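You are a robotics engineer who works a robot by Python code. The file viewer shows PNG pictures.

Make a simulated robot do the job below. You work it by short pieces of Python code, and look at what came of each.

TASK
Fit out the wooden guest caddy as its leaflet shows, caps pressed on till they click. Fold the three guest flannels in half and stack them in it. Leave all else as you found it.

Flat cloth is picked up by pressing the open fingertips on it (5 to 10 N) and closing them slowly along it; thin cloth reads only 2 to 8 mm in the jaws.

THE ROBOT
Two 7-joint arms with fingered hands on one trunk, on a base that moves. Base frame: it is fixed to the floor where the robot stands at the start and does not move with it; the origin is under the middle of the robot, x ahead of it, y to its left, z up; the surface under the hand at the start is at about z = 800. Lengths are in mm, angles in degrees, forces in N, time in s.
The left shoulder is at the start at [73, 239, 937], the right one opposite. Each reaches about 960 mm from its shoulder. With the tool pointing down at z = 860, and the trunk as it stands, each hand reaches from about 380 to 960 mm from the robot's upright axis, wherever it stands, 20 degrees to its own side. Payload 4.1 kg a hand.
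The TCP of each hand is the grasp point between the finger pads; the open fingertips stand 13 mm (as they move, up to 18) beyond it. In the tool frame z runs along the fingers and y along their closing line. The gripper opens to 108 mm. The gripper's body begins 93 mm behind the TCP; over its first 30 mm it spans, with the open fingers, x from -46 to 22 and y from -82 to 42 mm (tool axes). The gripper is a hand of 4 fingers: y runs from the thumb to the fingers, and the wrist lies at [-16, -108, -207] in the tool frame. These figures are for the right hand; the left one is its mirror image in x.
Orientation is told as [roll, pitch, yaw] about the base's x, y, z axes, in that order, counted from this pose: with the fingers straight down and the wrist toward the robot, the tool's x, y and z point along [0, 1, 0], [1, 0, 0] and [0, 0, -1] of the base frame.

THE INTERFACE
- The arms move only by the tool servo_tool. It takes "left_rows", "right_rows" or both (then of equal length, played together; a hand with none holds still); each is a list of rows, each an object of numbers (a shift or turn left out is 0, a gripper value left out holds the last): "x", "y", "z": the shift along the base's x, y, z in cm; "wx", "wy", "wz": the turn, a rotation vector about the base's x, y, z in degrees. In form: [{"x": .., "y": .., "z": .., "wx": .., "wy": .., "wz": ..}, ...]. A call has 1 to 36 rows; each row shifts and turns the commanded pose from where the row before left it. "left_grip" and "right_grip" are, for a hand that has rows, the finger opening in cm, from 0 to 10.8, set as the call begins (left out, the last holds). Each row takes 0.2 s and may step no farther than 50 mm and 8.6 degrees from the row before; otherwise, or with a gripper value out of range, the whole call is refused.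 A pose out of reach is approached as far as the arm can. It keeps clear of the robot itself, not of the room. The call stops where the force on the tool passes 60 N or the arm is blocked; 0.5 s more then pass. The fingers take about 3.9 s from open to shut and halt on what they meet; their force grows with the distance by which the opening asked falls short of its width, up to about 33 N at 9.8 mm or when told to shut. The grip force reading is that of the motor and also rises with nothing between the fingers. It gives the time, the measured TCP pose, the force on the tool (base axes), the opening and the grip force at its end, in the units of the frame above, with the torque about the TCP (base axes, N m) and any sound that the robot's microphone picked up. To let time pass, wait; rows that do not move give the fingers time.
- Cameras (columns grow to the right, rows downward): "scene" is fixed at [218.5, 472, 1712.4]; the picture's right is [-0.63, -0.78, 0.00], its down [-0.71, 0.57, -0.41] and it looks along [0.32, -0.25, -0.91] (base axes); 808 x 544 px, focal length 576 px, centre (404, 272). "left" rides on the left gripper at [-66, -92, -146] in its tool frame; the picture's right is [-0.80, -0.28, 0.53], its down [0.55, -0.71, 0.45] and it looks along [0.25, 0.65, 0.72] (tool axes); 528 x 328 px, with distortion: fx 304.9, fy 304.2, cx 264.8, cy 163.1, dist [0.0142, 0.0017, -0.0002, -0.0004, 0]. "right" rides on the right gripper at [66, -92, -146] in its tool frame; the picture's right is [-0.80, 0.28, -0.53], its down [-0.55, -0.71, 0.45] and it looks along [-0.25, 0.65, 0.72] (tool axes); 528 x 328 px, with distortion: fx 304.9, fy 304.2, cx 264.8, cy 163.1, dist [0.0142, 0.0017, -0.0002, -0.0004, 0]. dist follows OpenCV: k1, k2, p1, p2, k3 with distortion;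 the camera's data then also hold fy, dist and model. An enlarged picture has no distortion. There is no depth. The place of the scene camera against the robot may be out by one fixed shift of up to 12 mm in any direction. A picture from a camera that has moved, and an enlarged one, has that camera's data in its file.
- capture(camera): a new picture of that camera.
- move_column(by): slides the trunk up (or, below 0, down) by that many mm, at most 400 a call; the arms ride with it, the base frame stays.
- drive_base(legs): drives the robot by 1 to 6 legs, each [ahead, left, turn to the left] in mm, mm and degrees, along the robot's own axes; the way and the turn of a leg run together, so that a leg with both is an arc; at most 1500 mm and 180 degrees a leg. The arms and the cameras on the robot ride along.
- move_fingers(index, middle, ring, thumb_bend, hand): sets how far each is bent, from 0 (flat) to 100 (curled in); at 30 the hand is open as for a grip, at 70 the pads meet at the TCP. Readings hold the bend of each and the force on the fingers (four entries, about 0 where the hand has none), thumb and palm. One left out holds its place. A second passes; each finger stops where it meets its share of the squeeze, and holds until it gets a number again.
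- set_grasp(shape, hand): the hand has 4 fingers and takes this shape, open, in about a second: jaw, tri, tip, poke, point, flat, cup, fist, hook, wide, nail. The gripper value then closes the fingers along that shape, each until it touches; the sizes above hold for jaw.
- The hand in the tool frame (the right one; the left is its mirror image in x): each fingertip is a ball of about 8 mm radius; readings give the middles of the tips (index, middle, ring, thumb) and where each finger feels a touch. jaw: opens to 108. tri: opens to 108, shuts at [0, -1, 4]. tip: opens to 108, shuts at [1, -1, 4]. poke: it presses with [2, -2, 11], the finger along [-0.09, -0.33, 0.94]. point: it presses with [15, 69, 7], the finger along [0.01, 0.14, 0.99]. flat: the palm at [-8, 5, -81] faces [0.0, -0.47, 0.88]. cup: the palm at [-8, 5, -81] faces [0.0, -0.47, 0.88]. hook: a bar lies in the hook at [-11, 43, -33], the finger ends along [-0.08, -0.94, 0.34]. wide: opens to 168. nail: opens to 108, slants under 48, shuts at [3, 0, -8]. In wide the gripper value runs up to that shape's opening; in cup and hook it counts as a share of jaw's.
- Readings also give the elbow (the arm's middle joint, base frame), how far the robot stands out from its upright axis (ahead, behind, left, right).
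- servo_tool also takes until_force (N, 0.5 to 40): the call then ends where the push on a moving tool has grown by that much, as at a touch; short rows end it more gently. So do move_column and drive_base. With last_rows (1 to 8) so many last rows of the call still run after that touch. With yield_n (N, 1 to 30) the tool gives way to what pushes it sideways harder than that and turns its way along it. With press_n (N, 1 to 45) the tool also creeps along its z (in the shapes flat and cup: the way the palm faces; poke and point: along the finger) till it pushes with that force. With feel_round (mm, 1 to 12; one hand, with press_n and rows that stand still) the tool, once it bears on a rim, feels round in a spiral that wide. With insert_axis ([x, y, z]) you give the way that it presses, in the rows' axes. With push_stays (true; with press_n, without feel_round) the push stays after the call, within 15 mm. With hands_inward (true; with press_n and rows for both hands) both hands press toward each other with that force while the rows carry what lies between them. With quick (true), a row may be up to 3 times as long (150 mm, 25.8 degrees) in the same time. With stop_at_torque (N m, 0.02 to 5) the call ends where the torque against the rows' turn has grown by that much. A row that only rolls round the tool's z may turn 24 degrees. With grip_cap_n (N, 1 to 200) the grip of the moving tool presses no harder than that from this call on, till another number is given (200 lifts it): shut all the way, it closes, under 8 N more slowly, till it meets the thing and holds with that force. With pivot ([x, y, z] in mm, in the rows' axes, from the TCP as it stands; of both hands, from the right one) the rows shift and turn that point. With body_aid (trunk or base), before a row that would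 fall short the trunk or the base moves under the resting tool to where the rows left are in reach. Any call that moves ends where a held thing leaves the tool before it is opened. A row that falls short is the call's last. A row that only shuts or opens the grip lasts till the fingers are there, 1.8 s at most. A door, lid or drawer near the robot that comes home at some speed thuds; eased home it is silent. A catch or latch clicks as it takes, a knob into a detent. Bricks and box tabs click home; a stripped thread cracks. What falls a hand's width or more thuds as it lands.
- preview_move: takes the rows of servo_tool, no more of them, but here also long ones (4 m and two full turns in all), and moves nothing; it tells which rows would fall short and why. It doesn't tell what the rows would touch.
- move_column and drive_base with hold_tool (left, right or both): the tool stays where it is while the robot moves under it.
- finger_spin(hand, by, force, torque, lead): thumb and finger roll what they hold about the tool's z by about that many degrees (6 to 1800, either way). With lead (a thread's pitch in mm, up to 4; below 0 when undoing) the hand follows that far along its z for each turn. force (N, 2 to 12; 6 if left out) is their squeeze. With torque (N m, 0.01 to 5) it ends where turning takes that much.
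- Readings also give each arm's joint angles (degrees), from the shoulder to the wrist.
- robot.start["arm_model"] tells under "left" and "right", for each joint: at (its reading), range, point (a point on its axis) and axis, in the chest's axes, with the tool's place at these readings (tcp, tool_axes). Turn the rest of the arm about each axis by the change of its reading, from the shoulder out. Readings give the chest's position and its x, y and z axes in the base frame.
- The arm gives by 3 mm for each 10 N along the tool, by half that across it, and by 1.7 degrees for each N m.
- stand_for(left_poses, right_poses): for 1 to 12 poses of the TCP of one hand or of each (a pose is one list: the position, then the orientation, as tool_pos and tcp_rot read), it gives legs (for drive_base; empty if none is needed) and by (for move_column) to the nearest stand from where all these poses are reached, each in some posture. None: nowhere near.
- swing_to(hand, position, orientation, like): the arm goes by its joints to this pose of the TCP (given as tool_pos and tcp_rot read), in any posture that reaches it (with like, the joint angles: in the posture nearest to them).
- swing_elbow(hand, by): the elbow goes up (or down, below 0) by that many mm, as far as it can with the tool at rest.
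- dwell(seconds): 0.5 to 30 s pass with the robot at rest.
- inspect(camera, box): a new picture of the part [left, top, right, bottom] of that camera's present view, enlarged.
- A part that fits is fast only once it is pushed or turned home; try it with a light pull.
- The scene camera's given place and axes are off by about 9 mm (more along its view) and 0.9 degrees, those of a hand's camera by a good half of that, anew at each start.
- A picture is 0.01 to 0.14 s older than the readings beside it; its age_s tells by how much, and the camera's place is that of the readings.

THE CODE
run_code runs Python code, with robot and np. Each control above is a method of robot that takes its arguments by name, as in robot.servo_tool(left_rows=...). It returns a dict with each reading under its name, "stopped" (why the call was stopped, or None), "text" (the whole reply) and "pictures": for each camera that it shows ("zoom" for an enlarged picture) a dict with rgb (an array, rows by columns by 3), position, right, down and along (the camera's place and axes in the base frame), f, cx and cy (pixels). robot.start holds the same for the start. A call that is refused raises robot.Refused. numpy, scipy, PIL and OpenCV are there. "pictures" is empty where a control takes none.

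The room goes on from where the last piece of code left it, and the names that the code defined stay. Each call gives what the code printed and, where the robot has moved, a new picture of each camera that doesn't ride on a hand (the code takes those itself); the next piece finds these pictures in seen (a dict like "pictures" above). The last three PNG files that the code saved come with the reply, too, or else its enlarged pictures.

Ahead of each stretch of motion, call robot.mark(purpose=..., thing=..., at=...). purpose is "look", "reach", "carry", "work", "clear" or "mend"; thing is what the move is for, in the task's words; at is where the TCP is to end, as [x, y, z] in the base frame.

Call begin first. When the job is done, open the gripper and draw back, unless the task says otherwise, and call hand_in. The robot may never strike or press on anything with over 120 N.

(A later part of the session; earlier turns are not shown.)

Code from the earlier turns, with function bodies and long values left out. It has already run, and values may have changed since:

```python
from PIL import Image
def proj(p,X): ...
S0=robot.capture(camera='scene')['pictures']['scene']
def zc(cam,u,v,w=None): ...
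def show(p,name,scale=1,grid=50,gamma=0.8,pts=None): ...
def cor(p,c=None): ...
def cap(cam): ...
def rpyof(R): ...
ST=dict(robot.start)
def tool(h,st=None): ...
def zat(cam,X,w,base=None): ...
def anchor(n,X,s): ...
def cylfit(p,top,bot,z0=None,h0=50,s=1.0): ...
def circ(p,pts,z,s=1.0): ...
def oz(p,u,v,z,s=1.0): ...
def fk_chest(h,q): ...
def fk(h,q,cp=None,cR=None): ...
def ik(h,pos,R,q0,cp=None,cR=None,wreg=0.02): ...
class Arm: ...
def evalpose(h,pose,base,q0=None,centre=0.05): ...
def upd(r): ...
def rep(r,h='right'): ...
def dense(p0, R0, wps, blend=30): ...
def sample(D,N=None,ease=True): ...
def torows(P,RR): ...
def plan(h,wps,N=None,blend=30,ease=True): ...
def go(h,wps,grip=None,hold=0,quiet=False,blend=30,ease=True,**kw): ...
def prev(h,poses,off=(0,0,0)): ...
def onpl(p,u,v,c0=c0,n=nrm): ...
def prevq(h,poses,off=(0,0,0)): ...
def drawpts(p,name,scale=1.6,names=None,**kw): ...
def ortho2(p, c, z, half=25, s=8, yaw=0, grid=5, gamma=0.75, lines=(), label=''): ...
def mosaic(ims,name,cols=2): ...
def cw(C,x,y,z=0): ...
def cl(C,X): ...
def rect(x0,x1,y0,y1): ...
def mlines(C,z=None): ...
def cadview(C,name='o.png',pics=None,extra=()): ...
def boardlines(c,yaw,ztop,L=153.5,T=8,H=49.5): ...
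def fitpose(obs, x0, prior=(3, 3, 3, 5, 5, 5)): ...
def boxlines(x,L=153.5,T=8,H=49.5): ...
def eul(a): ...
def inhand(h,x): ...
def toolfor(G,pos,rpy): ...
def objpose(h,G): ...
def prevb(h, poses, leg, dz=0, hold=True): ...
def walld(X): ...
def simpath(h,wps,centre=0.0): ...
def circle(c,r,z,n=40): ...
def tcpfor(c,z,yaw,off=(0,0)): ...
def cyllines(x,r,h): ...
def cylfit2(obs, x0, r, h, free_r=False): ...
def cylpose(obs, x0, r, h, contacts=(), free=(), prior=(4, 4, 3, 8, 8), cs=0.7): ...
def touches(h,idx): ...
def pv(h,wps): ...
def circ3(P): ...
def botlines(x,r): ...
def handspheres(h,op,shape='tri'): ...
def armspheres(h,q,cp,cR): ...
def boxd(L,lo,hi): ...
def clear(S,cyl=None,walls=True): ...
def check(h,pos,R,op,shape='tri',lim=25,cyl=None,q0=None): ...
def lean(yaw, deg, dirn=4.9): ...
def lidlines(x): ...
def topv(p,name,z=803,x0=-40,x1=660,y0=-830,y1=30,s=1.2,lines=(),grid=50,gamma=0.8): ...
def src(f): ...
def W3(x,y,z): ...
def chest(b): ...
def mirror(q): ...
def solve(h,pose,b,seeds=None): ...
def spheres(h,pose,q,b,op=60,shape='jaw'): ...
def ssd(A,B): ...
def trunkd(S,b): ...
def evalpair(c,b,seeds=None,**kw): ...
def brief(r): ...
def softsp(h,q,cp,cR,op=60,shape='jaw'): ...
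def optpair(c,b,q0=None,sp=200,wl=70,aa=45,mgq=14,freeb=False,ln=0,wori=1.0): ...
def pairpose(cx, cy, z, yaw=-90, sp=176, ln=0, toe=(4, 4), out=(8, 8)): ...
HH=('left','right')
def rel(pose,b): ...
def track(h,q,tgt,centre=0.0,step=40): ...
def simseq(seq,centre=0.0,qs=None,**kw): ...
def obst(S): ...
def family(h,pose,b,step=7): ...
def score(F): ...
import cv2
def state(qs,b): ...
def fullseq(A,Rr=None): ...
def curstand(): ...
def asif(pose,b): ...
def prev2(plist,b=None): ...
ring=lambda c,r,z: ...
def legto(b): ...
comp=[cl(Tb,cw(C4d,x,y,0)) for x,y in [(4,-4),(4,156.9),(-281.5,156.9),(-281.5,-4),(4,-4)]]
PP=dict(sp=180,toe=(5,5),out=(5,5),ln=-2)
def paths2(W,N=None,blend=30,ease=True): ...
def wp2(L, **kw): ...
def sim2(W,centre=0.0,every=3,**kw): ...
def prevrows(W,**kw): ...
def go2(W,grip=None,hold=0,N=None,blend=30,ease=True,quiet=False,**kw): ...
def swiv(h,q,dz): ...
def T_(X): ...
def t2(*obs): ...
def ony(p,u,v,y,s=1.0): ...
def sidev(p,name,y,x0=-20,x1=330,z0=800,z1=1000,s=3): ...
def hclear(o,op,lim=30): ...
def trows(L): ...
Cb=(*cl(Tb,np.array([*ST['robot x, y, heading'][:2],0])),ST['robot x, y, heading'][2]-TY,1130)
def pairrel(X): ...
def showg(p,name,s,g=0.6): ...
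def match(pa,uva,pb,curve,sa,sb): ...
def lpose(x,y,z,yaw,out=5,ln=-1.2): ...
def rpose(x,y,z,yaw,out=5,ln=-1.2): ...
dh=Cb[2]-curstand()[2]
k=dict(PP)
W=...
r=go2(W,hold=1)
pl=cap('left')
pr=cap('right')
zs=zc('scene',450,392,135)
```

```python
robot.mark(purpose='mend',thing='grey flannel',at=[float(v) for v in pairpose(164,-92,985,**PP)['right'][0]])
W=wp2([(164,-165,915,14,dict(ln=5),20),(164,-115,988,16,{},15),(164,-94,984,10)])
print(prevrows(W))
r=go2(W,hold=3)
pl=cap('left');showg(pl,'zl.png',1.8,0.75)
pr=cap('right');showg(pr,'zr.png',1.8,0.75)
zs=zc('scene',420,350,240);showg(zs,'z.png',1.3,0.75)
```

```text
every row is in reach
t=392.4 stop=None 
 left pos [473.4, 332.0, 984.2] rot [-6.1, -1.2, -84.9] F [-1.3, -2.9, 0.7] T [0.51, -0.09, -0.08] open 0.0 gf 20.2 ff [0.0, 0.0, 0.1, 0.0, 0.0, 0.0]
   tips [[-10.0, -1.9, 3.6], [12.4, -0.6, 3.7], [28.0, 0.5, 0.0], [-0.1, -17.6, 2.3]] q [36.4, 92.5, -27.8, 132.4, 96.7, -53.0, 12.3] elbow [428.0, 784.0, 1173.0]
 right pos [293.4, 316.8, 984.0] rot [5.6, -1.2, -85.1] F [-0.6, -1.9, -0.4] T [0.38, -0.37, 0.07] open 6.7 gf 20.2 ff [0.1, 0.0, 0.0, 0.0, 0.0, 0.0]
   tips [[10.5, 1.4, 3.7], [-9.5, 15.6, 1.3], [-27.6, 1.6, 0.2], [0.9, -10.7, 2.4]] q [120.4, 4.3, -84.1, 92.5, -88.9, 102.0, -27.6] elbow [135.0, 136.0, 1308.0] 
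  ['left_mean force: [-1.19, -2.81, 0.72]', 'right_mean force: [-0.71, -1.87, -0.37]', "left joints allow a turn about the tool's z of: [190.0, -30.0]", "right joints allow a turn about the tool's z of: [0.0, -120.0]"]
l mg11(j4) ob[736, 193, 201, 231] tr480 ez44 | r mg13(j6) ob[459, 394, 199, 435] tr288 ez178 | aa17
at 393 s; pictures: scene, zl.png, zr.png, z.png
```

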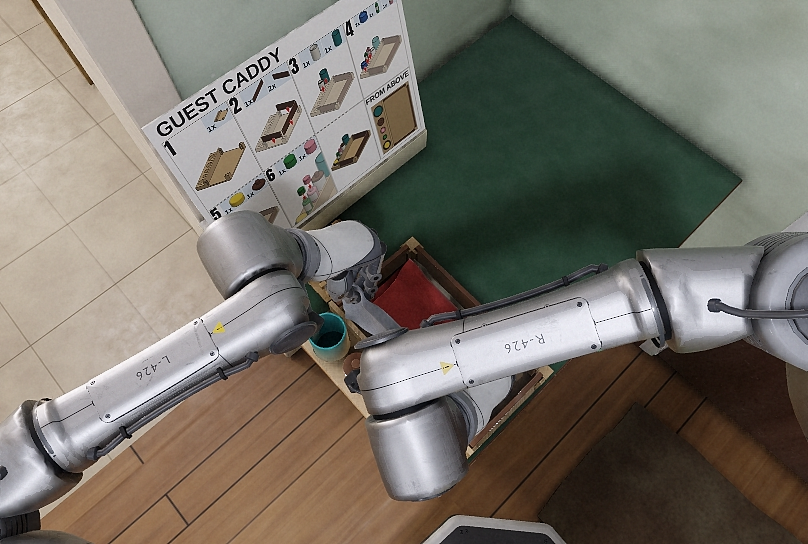

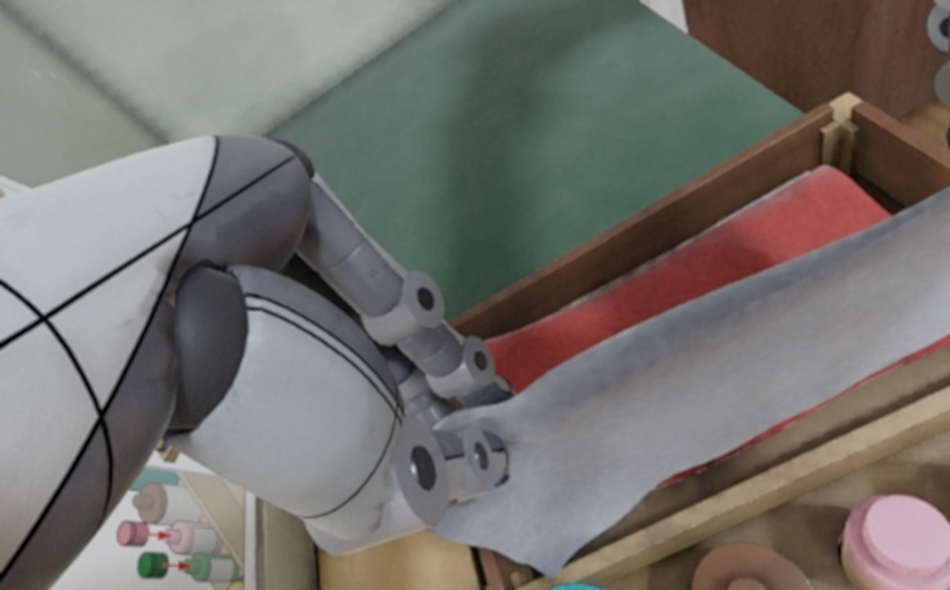

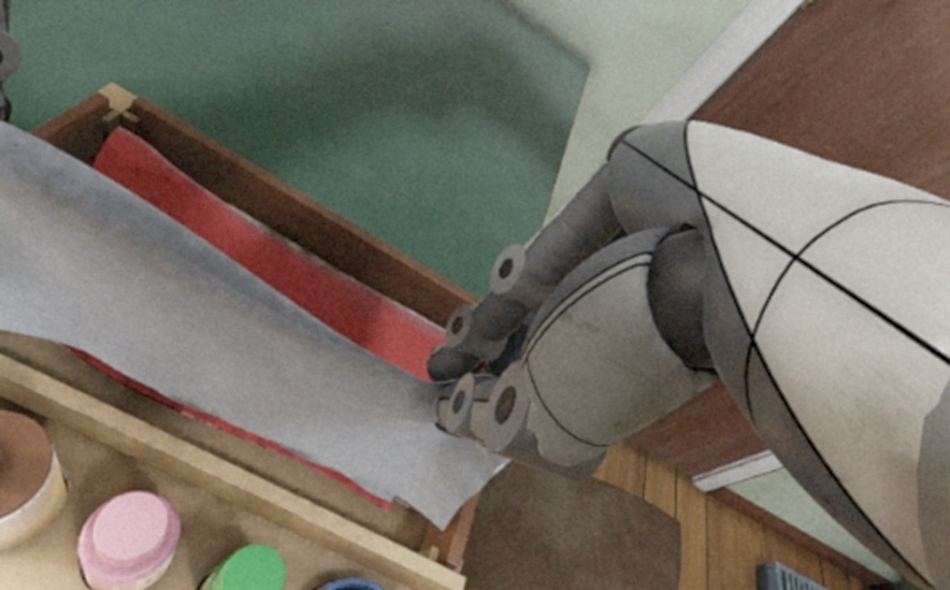

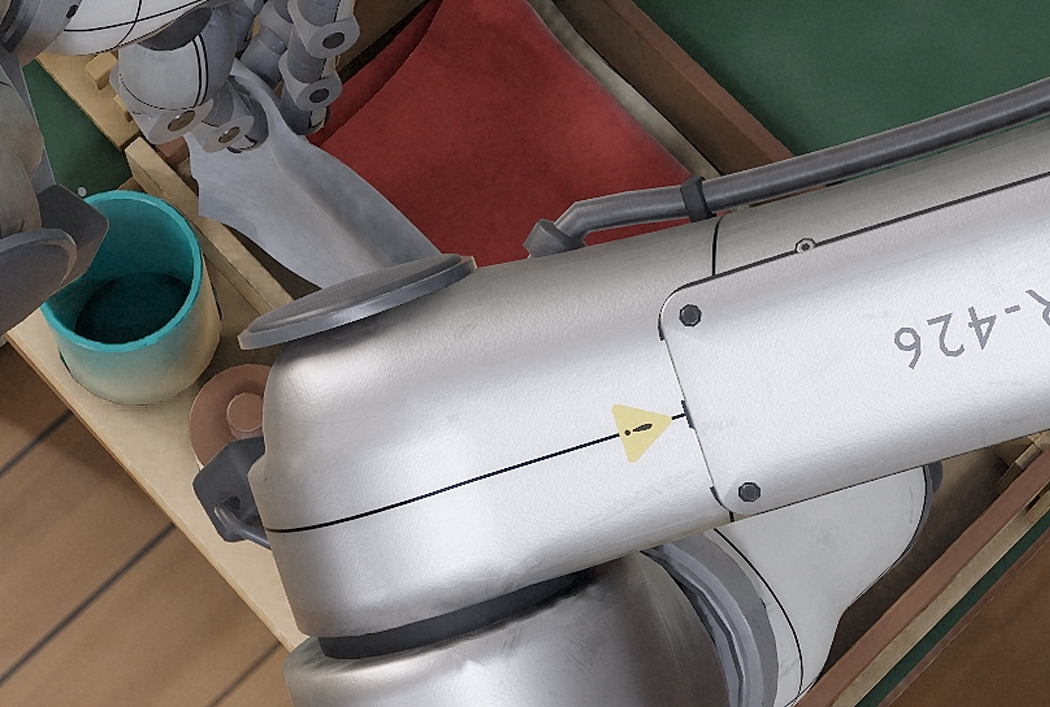

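```python
robot.mark(purpose='carry',thing='grey flannel',at=[float(v) for v in pairpose(164,-197,875,**PP)['right'][0]])
W=wp2([(164,-89,954,8,dict(yaw=-92),5),(164,-120,942,10,dict(yaw=-91.5),10),(164,-197,875,12,dict(ln=10))])
print(prevrows(W))
r=go2(W,hold=1)
pr=cap('right');showg(pr,'zr.png',1.6,0.75)
zs=zc('scene',450,392,135);showg(zs,'z.png',1.2,0.7)
topv(zc('scene',430,350,240),'top.png',z=828,x0=-10,x1=330,y0=-270,y1=-30,s=2.8,lines=[comp])
```

```text
every row is in reach
t=397.4 stop=None 
 left pos [481.5, 228.5, 874.7] rot [-6.2, 10.0, -85.5] F [-0.8, -0.9, 3.5] T [0.38, 0.12, -0.01] open 0.0 gf 19.1 ff [0.0, 0.0, 0.1, 0.1, 0.0, 0.1]
   tips [[-10.0, -1.9, 3.6], [12.4, -0.6, 3.7], [28.0, 0.5, 0.0], [-0.2, -18.3, 2.7]] q [49.4, 66.0, -46.8, 118.2, 77.9, -68.2, 19.0] elbow [481.0, 645.0, 1066.1]
 right pos [301.2, 213.2, 874.8] rot [6.2, 10.4, -85.2] F [1.0, -0.7, -1.1] T [0.21, -0.22, 0.06] open 6.7 gf 20.0 ff [0.0, 0.1, 0.0, 0.0, 0.0, 0.1]
   tips [[10.5, 1.4, 3.7], [-9.5, 15.6, 1.3], [-27.6, 1.6, 0.2], [0.9, -10.7, 2.4]] q [107.3, 16.3, -95.7, 98.0, -97.1, 83.1, -32.0] elbow [106.0, 27.0, 1252.0] 
  ["left joints allow a turn about the tool's z of: [190.0, -30.0]", "right joints allow a turn about the tool's z of: [340.0, -210.0]"]
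l mg25(j4) ob[599, 166, 122, 217] tr512 ez-61 | r mg31(j6) ob[351, 373, 121, 439] tr338 ez123 | aa28
at 397 s; pictures: scene, zr.png, z.png, top.png
```

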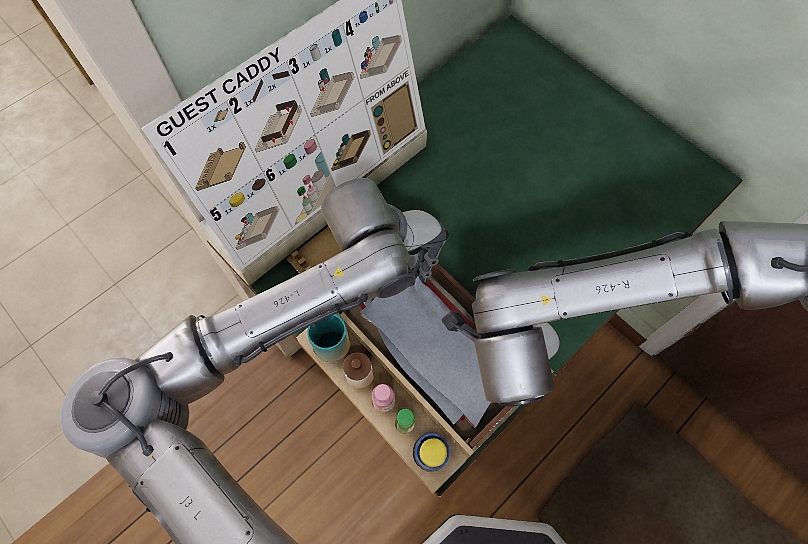

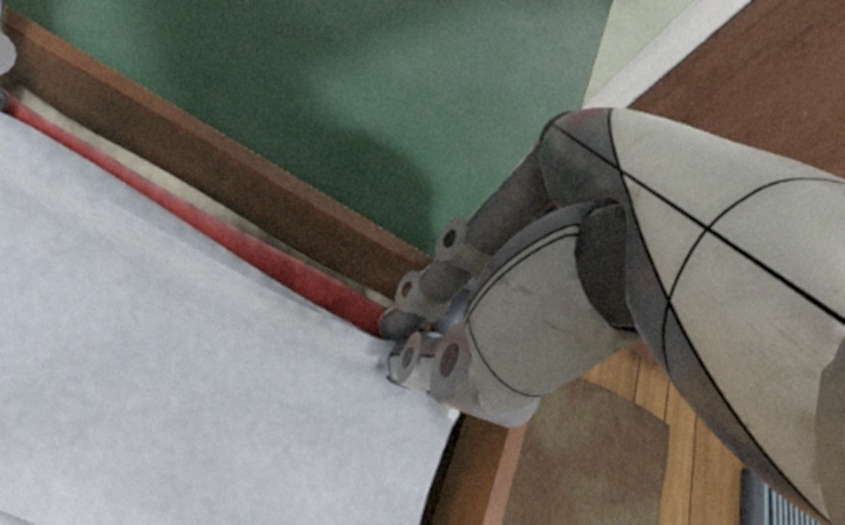

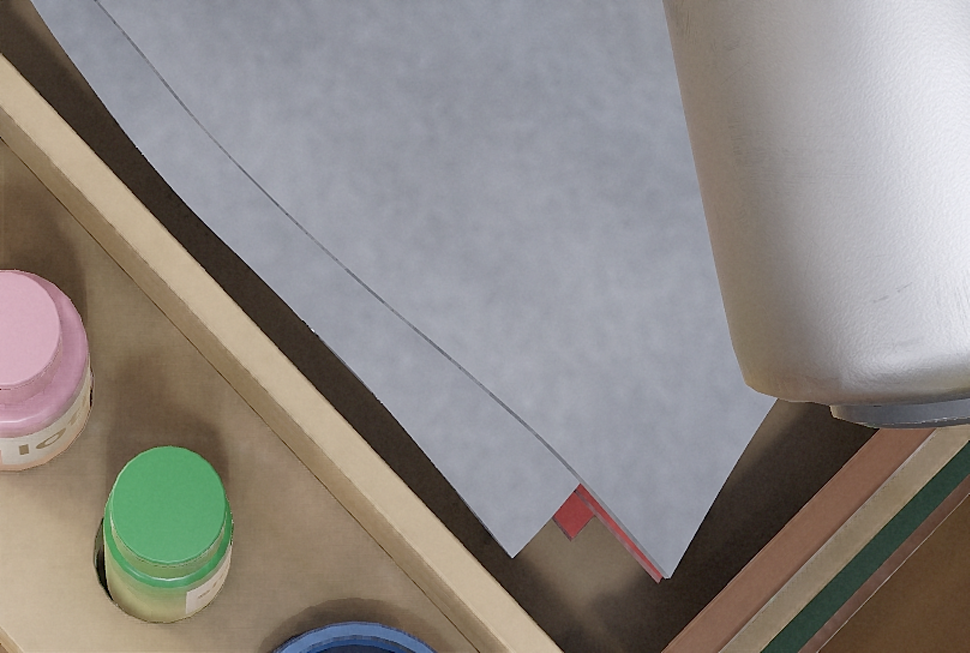

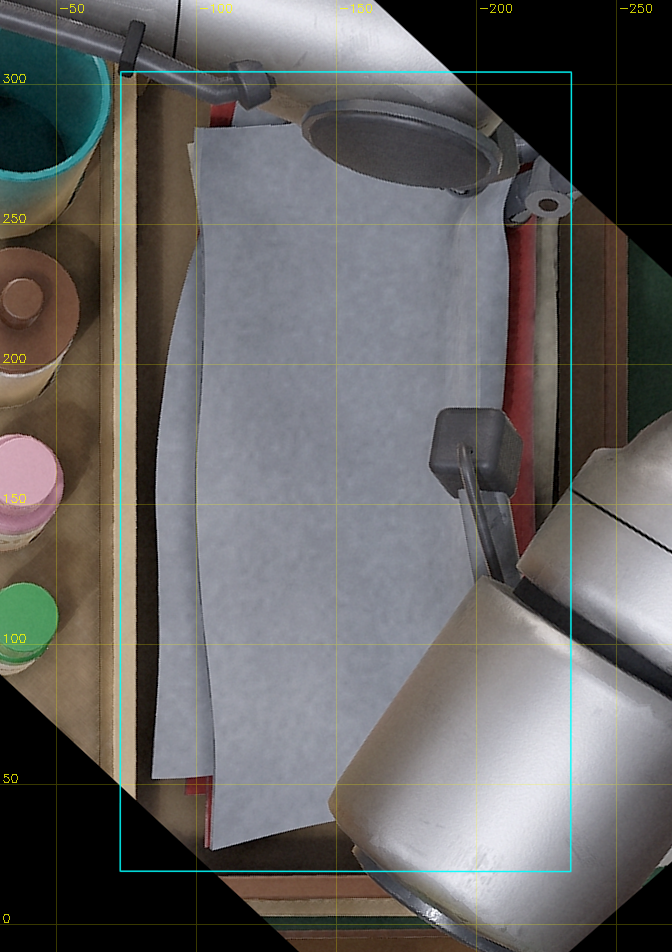

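```python
robot.mark(purpose='clear',thing='grey flannel',at=[float(v) for v in pairpose(164,-214,930,**PP)['right'][0]])
rows=trows([(0,.5),(0,1),(-1,1.5),(-1,2.5),(-1,3),(-2,5),(-3,8),(-3,11),(-3,13),(-3,9)])
r=upd(robot.servo_tool(left_rows=rows,right_rows=rows,left_grip=5.0,right_grip=5.0));rep(r,'both')
pl=cap('left');showg(pl,'zl.png',1.6,0.75)
pr=cap('right');showg(pr,'zr.png',1.6,0.75)
topv(zc('scene',440,345,250),'top.png',z=830,x0=-10,x1=330,y0=-270,y1=-30,s=2.8,lines=[comp])
```

```text
t=400.8 stop=None 
 left pos [483.8, 211.6, 929.7] rot [-6.2, 10.0, -85.4] F [0.2, -1.2, -0.8] T [0.12, 0.08, -0.17] open 50.9 gf 0.1 ff [0.0, 0.0, 0.1, 0.1, 0.0, 0.0]
   tips [[-9.0, 33.5, 4.5], [9.0, 33.2, 4.3], [27.9, 33.3, 0.1], [2.3, -33.1, 3.2]] q [55.6, 65.5, -44.9, 116.5, 82.9, -73.1, 19.9] elbow [488.0, 625.0, 1090.0]
 right pos [302.9, 196.3, 930.1] rot [6.1, 10.4, -85.2] F [-1.1, 1.4, -3.1] T [-0.31, -0.25, -0.13] open 50.9 gf 0.2 ff [0.0, 0.0, 0.0, 0.0, 0.0, 0.1]
   tips [[8.8, 33.3, 4.3], [-9.3, 33.1, 4.2], [-28.2, 33.0, 0.6], [-3.1, -33.6, 3.2]] q [110.7, 21.4, -92.7, 98.7, -93.2, 85.4, -36.9] elbow [84.0, 13.0, 1286.0] 
  ["left joints allow a turn about the tool's z of: [180.0, -30.0]", "right joints allow a turn about the tool's z of: [320.0, -100.0]"]
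at 401 s; pictures: scene, zl.png, zr.png, top.png
```

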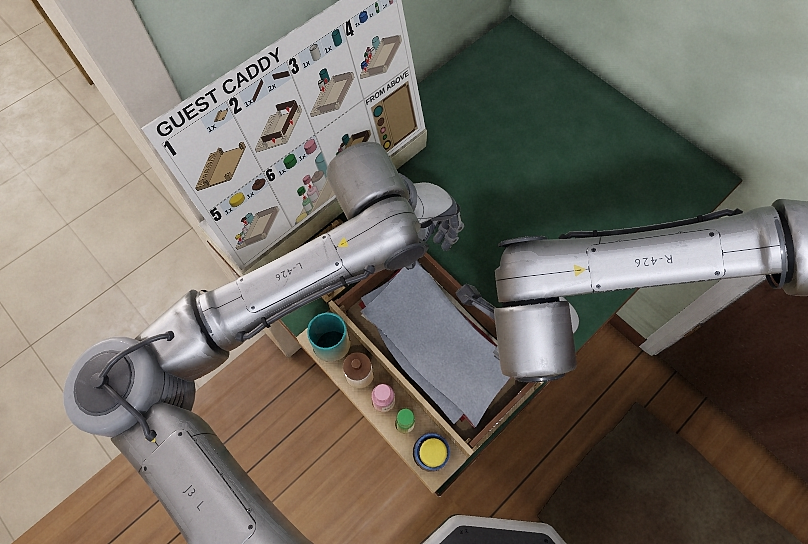

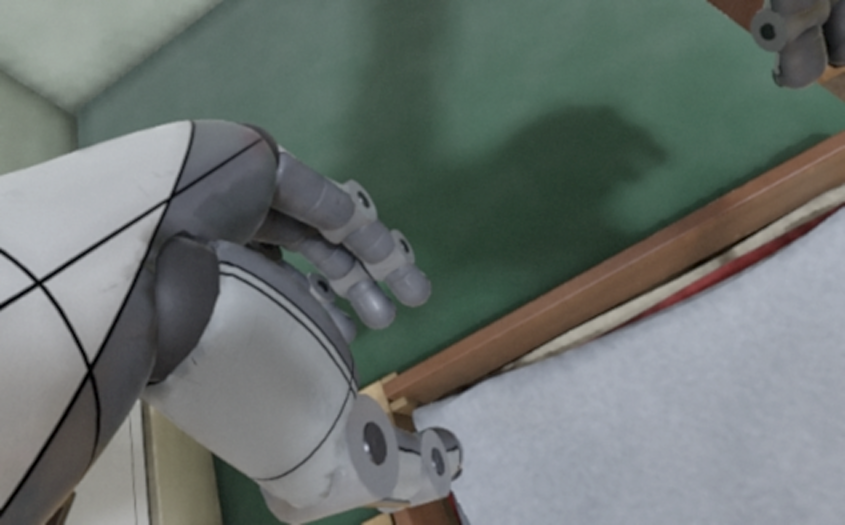

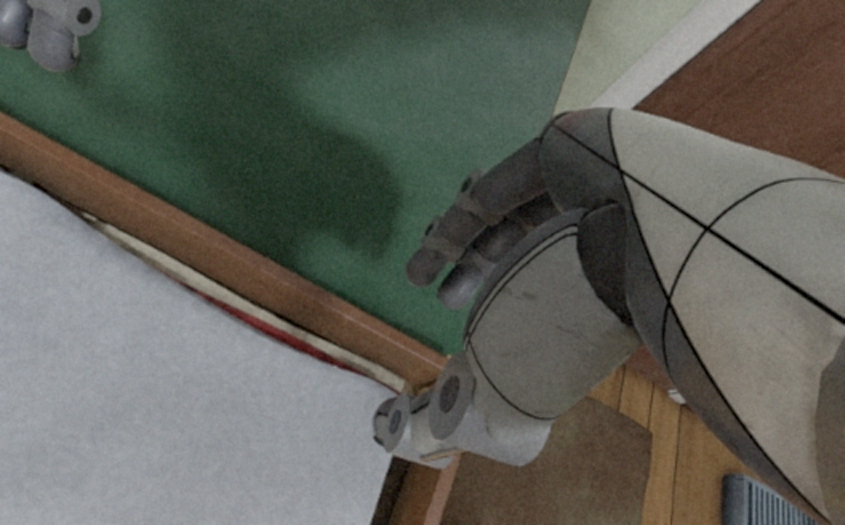

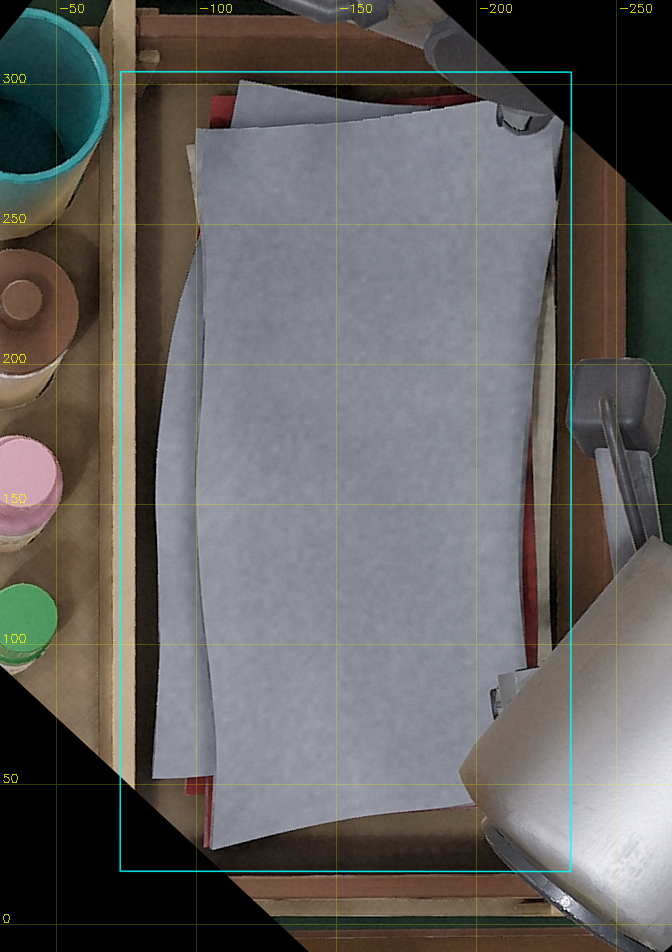

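```python
PP.update(toe=(12,12),out=(0,0),sp=260,ln=0)
o=pairpose(140,-190,1050,yaw=-62,**PP)
b=curstand();bk=260;a=np.radians(b[2]);sh=W3(-bk*np.cos(a),-bk*np.sin(a),0)-W3(0,0,0)
W=wp2([(160,-214,985,25,dict(sp=200,toe=(3,3),out=(5,5),ln=7,yaw=-86),25),(140,-190,1050,30,dict(yaw=-62))])
print(prevrows(W));qs=sim2(W,0,every=2)
print([T_(o[h][0]+sh) for h in HH])
robot.mark(purpose='clear',thing='guest caddy',at=[float(v) for v in o['right'][0]+sh])
```

```text
every row is in reach
  0 [0, 0] l mg28(j4) ob[582, 176, 172, 211] tr522 ez-38 | r mg29(j6) ob[339, 388, 177, 439] tr350 ez154 | aa28
  2 [0, 0] l mg27(j4) ob[589, 183, 190, 210] tr519 ez-26 | r mg28(j6) ob[338, 409, 205, 451] tr340 ez178 | aa39
  4 [0, 0] l mg25(j4) ob[607, 193, 219, 210] tr511 ez-8 | r mg28(j6) ob[332, 440, 238, 474] tr325 ez205 | aa63
  6 [0, 0] l mg16(j4) ob[649, 223, 241, 218] tr477 ez13 | r mg30(j6) ob[321, 473, 262, 502] tr311 ez222 | aa85
  8 [0, 0] l mg10(j4) ob[689, 247, 264, 231] tr449 ez39 | r mg31(j4) ob[307, 508, 289, 531] tr301 ez236 | aa113
  9 [0, 0] l mg8(j4) ob[698, 253, 269, 235] tr443 ez46 | r mg30(j4) ob[304, 515, 295, 537] tr299 ez238 | aa120
[[80.7, 64.1, 1050.0], [-148.9, -57.9, 1050.0]]
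at 401 s; pictures: scene
```

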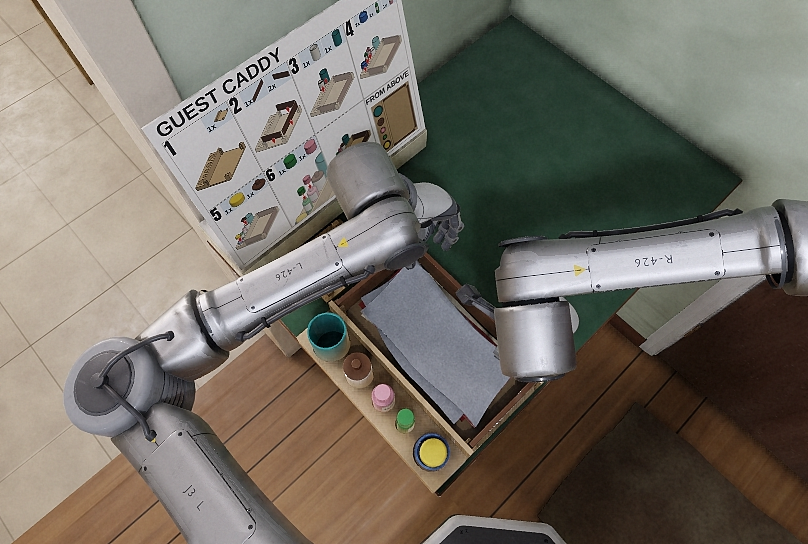

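```python
showg(zc('scene',275,195,150),'z.png',1.5,0.9)
showg(zc('scene',345,355,100),'z2.png',1.3,0.8)
showg(zc('scene',370,115,150),'z3.png',1.3,0.9)
```

```text
at 401 s; pictures: z.png, z2.png, z3.png
```

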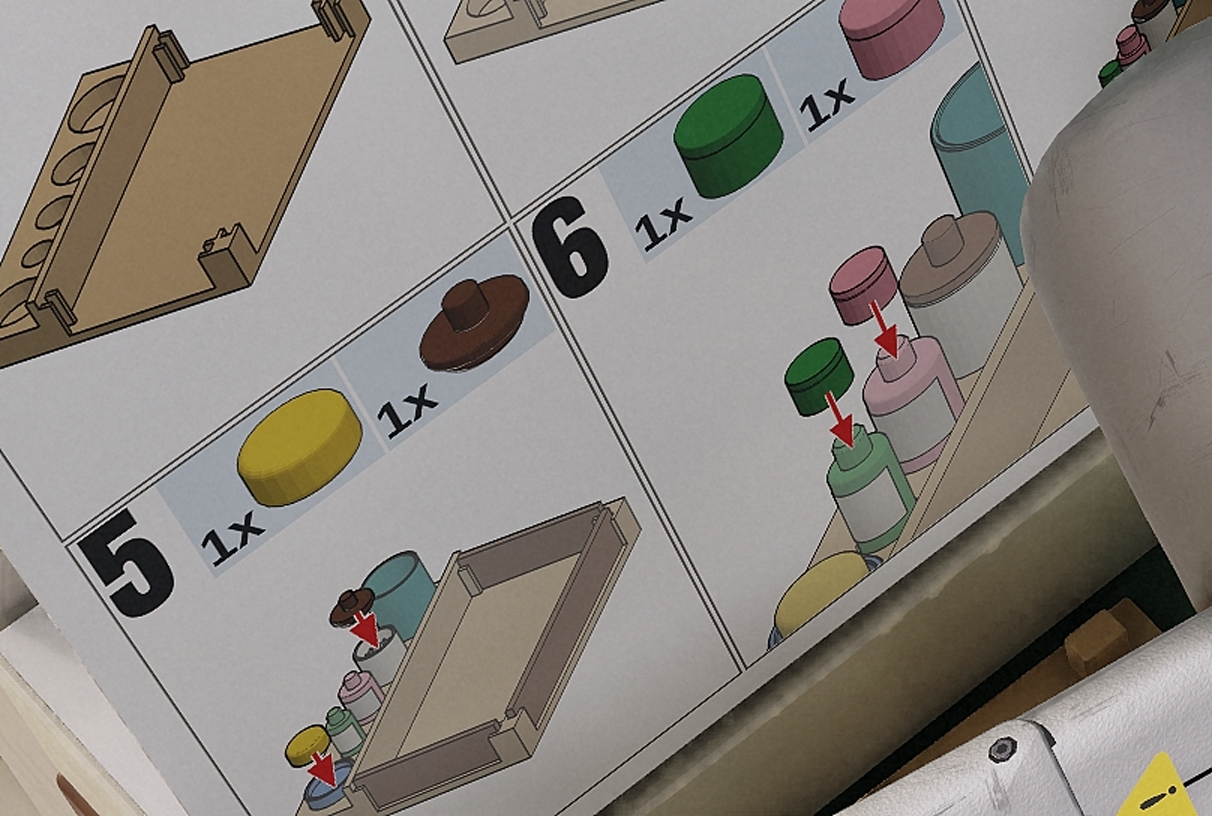

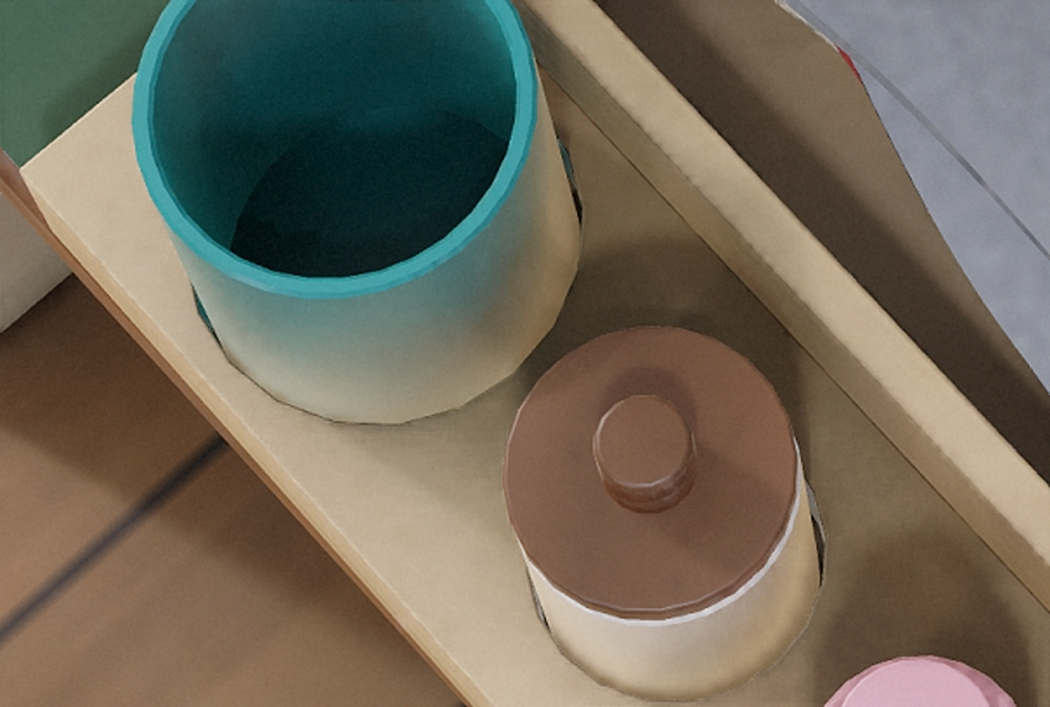

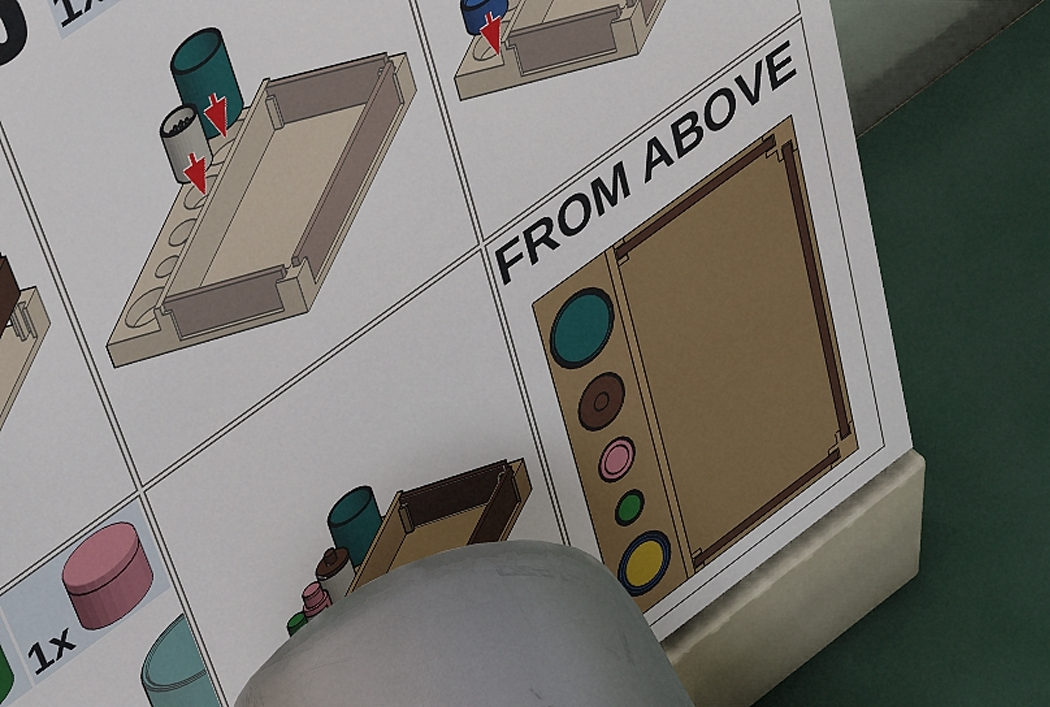

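```python
lid=W3(207,-29,880);pr=cap('right');t0_,R0_=tool('right')
def camat(pose):
    M_=pose[1]@R0_.T;q=dict(pr);q['position']=M_@(np.array(pr['position'])-t0_)+pose[0]
    for k in ('right','down','along'): q[k]=M_@np.array(pr[k])
    return q
b=curstand()
for x,y,z,yaw in [(-20,-170,990,-10),(-20,-200,990,-5),(-40,-220,990,0),(0,-200,980,-10),(-30,-230,970,-10),(-50,-260,980,0)]:
    rp=rpose(x,y,z,yaw,0,0);q=camat(rp);d=lid-q['position']
    qq,e=track('right',np.array(ST['right_joint angles']),rel(rp,b))
    print((x,y,z,yaw),proj(q,lid).round(),'elev',round(np.degrees(np.arctan2(-d[2],np.hypot(*d[:2])))),'dist',round(np.linalg.norm(d)),round(e),qq.round(),prevq('right',[[*rp[0],*rpyof(rp[1])]]))
```

```text
(-20, -170, 990, -10) [137.  28.] elev 39 dist 404 0 [ 116.   41.  -88.  130. -109.   60.  -93.] every row is in reach
(-20, -200, 990, -5) [133.  17.] elev 38 dist 416 0 [ 114.   47.  -90.  129. -108.   53. -105.] every row is in reach
(-40, -220, 990, 0) [149.   5.] elev 35 dist 443 0 [ 113.   53.  -92.  130. -106.   48. -115.] every row is in reach
(0, -200, 980, -10) [103.  14.] elev 39 dist 388 0 [ 114.   42.  -91.  126. -110.   56.  -99.] every row is in reach
(-30, -230, 970, -10) [ 87. -26.] elev 35 dist 413 0 [ 113.   49.  -94.  130. -112.   53. -100.] every row is in reach
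(-50, -260, 980, 0) [125. -29.] elev 32 dist 458 0 [ 111.   59.  -96.  129. -105.   43. -123.] every row is in reach
at 401 s; pictures: scene
```

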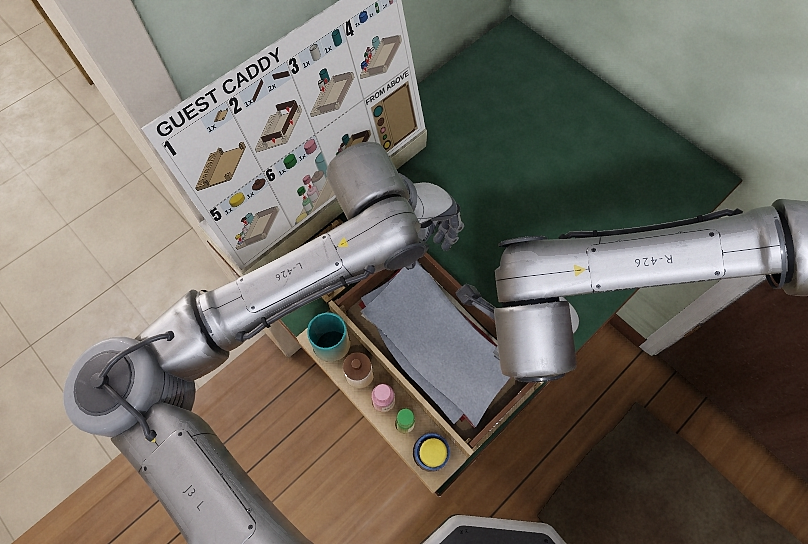

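```python
rp=rpose(-40,-160,1000,-12,0,0);lp=lpose(320,70,1150,-50,0,0)
print(proj(camat(rp),lid).round())
r1=rpose(65,-208,980,-80,4,7);l1=lpose(258,-200,985,-86,4,7)
W={'right':[(r1[0],r1[1],22,25),(rp[0],rp[1],30)],'left':[(l1[0],l1[1],25,25),(lp[0],lp[1],40)]}
print(prevrows(W));qs=sim2(W,0,every=2)
robot.mark(purpose='clear',thing='guest caddy',at=[float(v) for v in rp[0]])
if 'every row' in prevrows(W):
    r=go2(W,grip=108,hold=1)
    pr=cap('right');showg(pr,'zr.png',1.8,0.8)
    u,v=proj(cor(pr),lid);zl_=zc('right',u,v,88);showg(zl_,'z.png',2.0,0.8)
    showg(zc('scene',430,365,300),'z2.png',1.5,0.85)
```

```text
[141.  29.]
every row is in reach
  0 [0, 0] l mg28(j4) ob[582, 176, 172, 211] tr522 ez-38 | r mg29(j6) ob[339, 388, 177, 439] tr350 ez154 | aa28
  2 [0, 0] l mg25(j4) ob[594, 189, 194, 210] tr512 ez-23 | r mg28(j6) ob[343, 405, 201, 448] tr339 ez176 | aa32
  4 [0, 0] l mg21(j4) ob[626, 203, 226, 213] tr498 ez0 | r mg29(j6) ob[342, 438, 218, 476] tr309 ez198 | aa65
  6 [0, 0] l mg15(j4) ob[682, 215, 251, 228] tr480 ez33 | r mg32(j4) ob[333, 469, 220, 507] tr284 ez206 | aa112
  8 [0, 0] l mg12(j4) ob[740, 224, 283, 246] tr468 ez80 | r mg25(j4) ob[322, 503, 226, 542] tr258 ez213 | aa166
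  10 [0, 0] l mg10(j4) ob[796, 239, 317, 251] tr461 ez149 | r mg19(j4) ob[311, 536, 235, 574] tr238 ez218 | aa221
  12 [0, 0] l mg11(j4) ob[850, 266, 358, 253] tr458 ez211 | r mg14(j4) ob[299, 565, 246, 604] tr225 ez221 | aa276
  14 [0, 0] l mg12(j4) ob[883, 290, 386, 253] tr451 ez230 | r mg10(j4) ob[291, 583, 254, 622] tr220 ez223 | aa306
t=404.9 stop=None 
 left pos [523.6, 500.0, 1148.8] rot [0.2, -0.1, -45.1] F [1.7, -2.1, 0.8] T [0.31, 0.3, -0.04] open 103.0 gf 0.1 ff [0.0, 0.0, 0.0, 0.1, 0.1, 0.0]
   tips [[-8.8, 60.8, 3.7], [9.5, 61.3, 3.8], [28.2, 61.4, -0.8], [6.8, -60.6, 1.8]] q [50.3, 133.5, -36.5, 132.4, 111.8, -50.0, 28.7] elbow [243.0, 860.0, 1354.0]
 right pos [185.7, 241.0, 999.0] rot [0.1, -0.2, -7.0] F [-0.1, -0.7, -0.6] T [0.33, -0.03, 0.02] open 104.6 gf 0.1 ff [0.0, 0.0, 0.0, 0.0, 0.1, 0.1]
   tips [[9.1, 62.7, 4.5], [-8.9, 61.6, 4.2], [-29.0, 62.1, 2.3], [-8.1, -61.1, 2.3]] q [116.0, 40.8, -84.1, 133.7, -108.3, 64.5, -88.2] elbow [-20.0, -46.0, 1353.0] 
  ["left joints allow a turn about the tool's z of: [120.0, -150.0]", "right joints allow a turn about the tool's z of: [350.0, -50.0]"]
l mg11(j4) ob[884, 295, 387, 258] tr455 ez224 | r mg10(j4) ob[291, 587, 255, 626] tr219 ez222 | aa309
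at 405 s; pictures: scene, zr.png, z.png, z2.png
```

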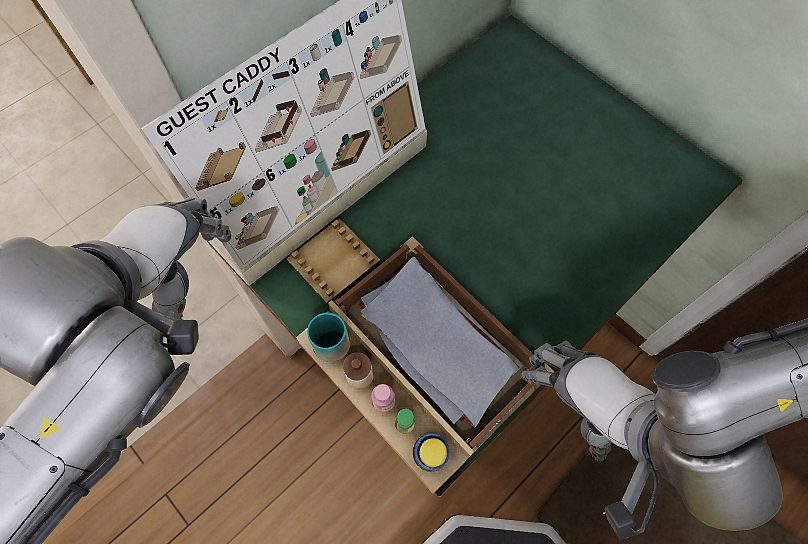

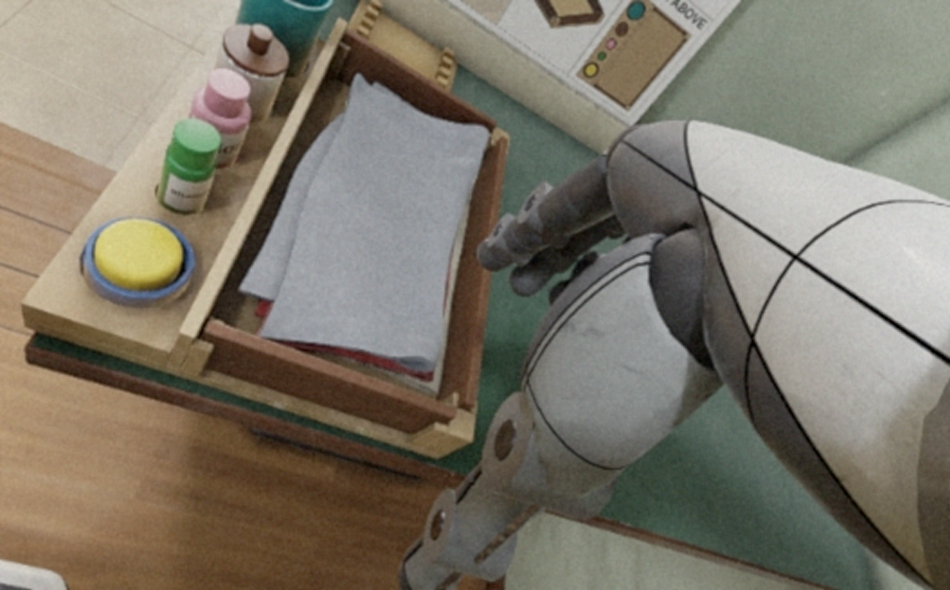

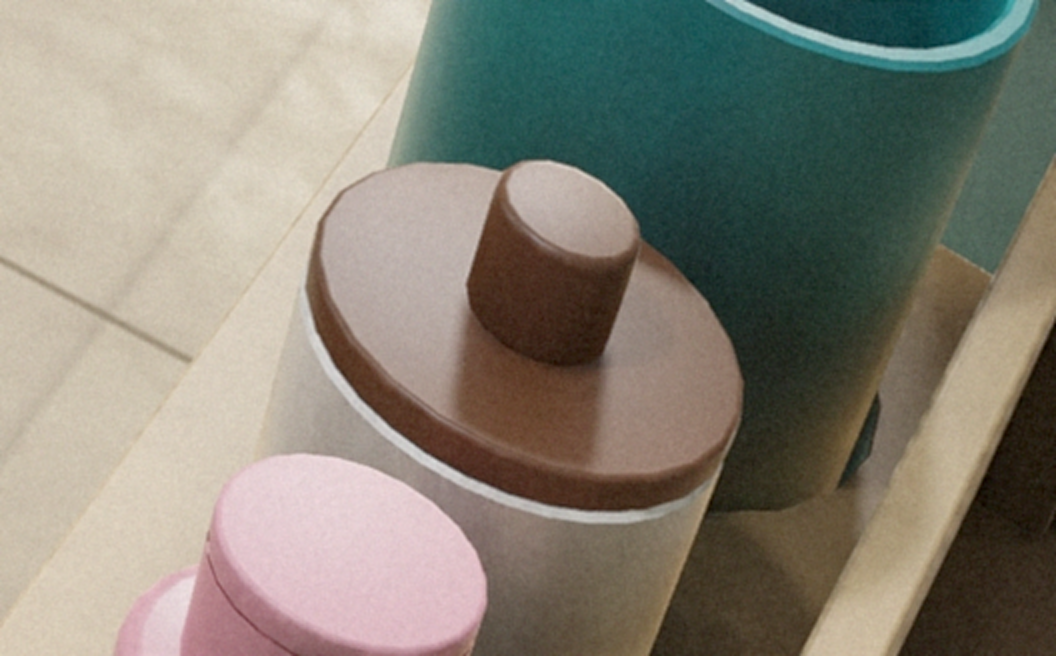

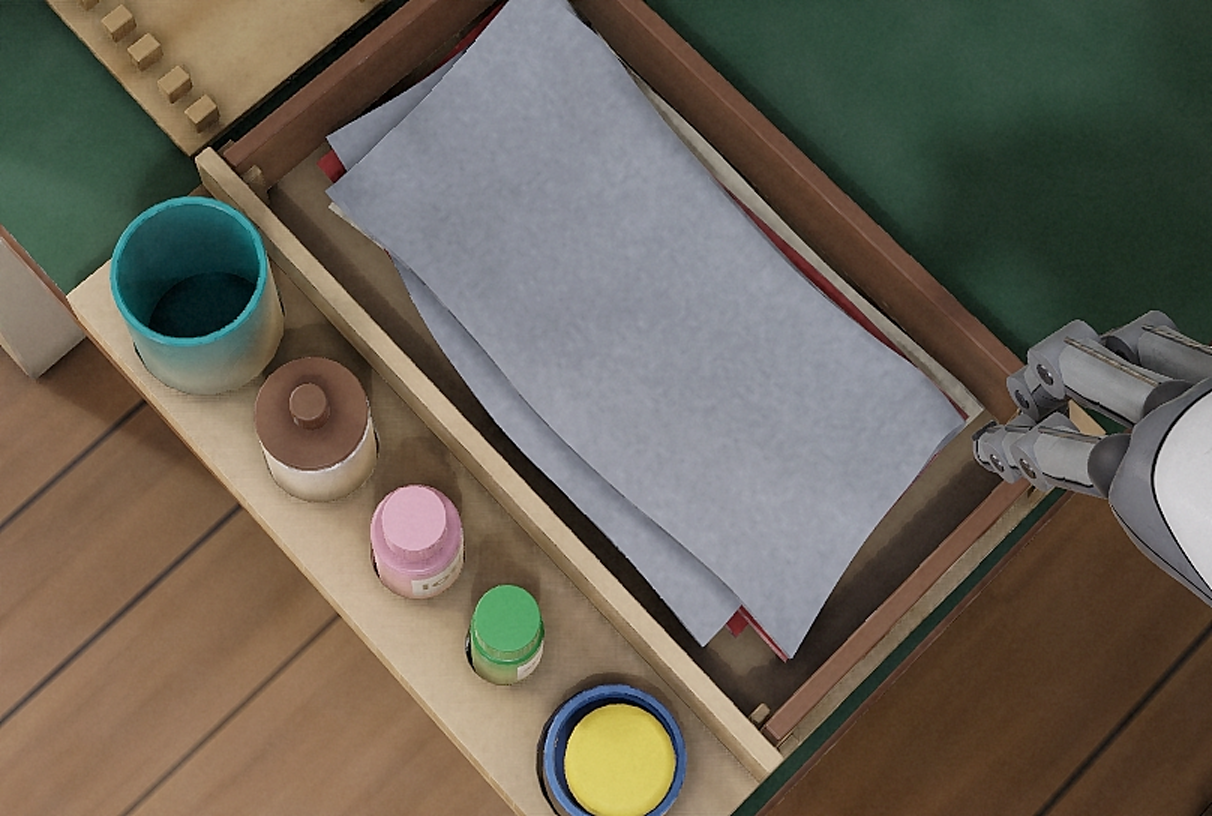

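```python
showg(zc('right',115,85,150),'z.png',1.8,0.85)
showg(zc('right',200,195,170),'z2.png',1.8,0.85)
p=cap('scene');A0=S0['rgb'].astype(float);A1=p['rgb'].astype(float)
Image.fromarray(cv2.resize((A0*.5+A1*.5).astype(np.uint8),None,fx=2,fy=2,interpolation=cv2.INTER_CUBIC)).save('blend.png')
print(ST['left_opening'],ST['right_opening'])
```

```text
103.0 104.6
at 405 s; pictures: z.png, z2.png, blend.png
```

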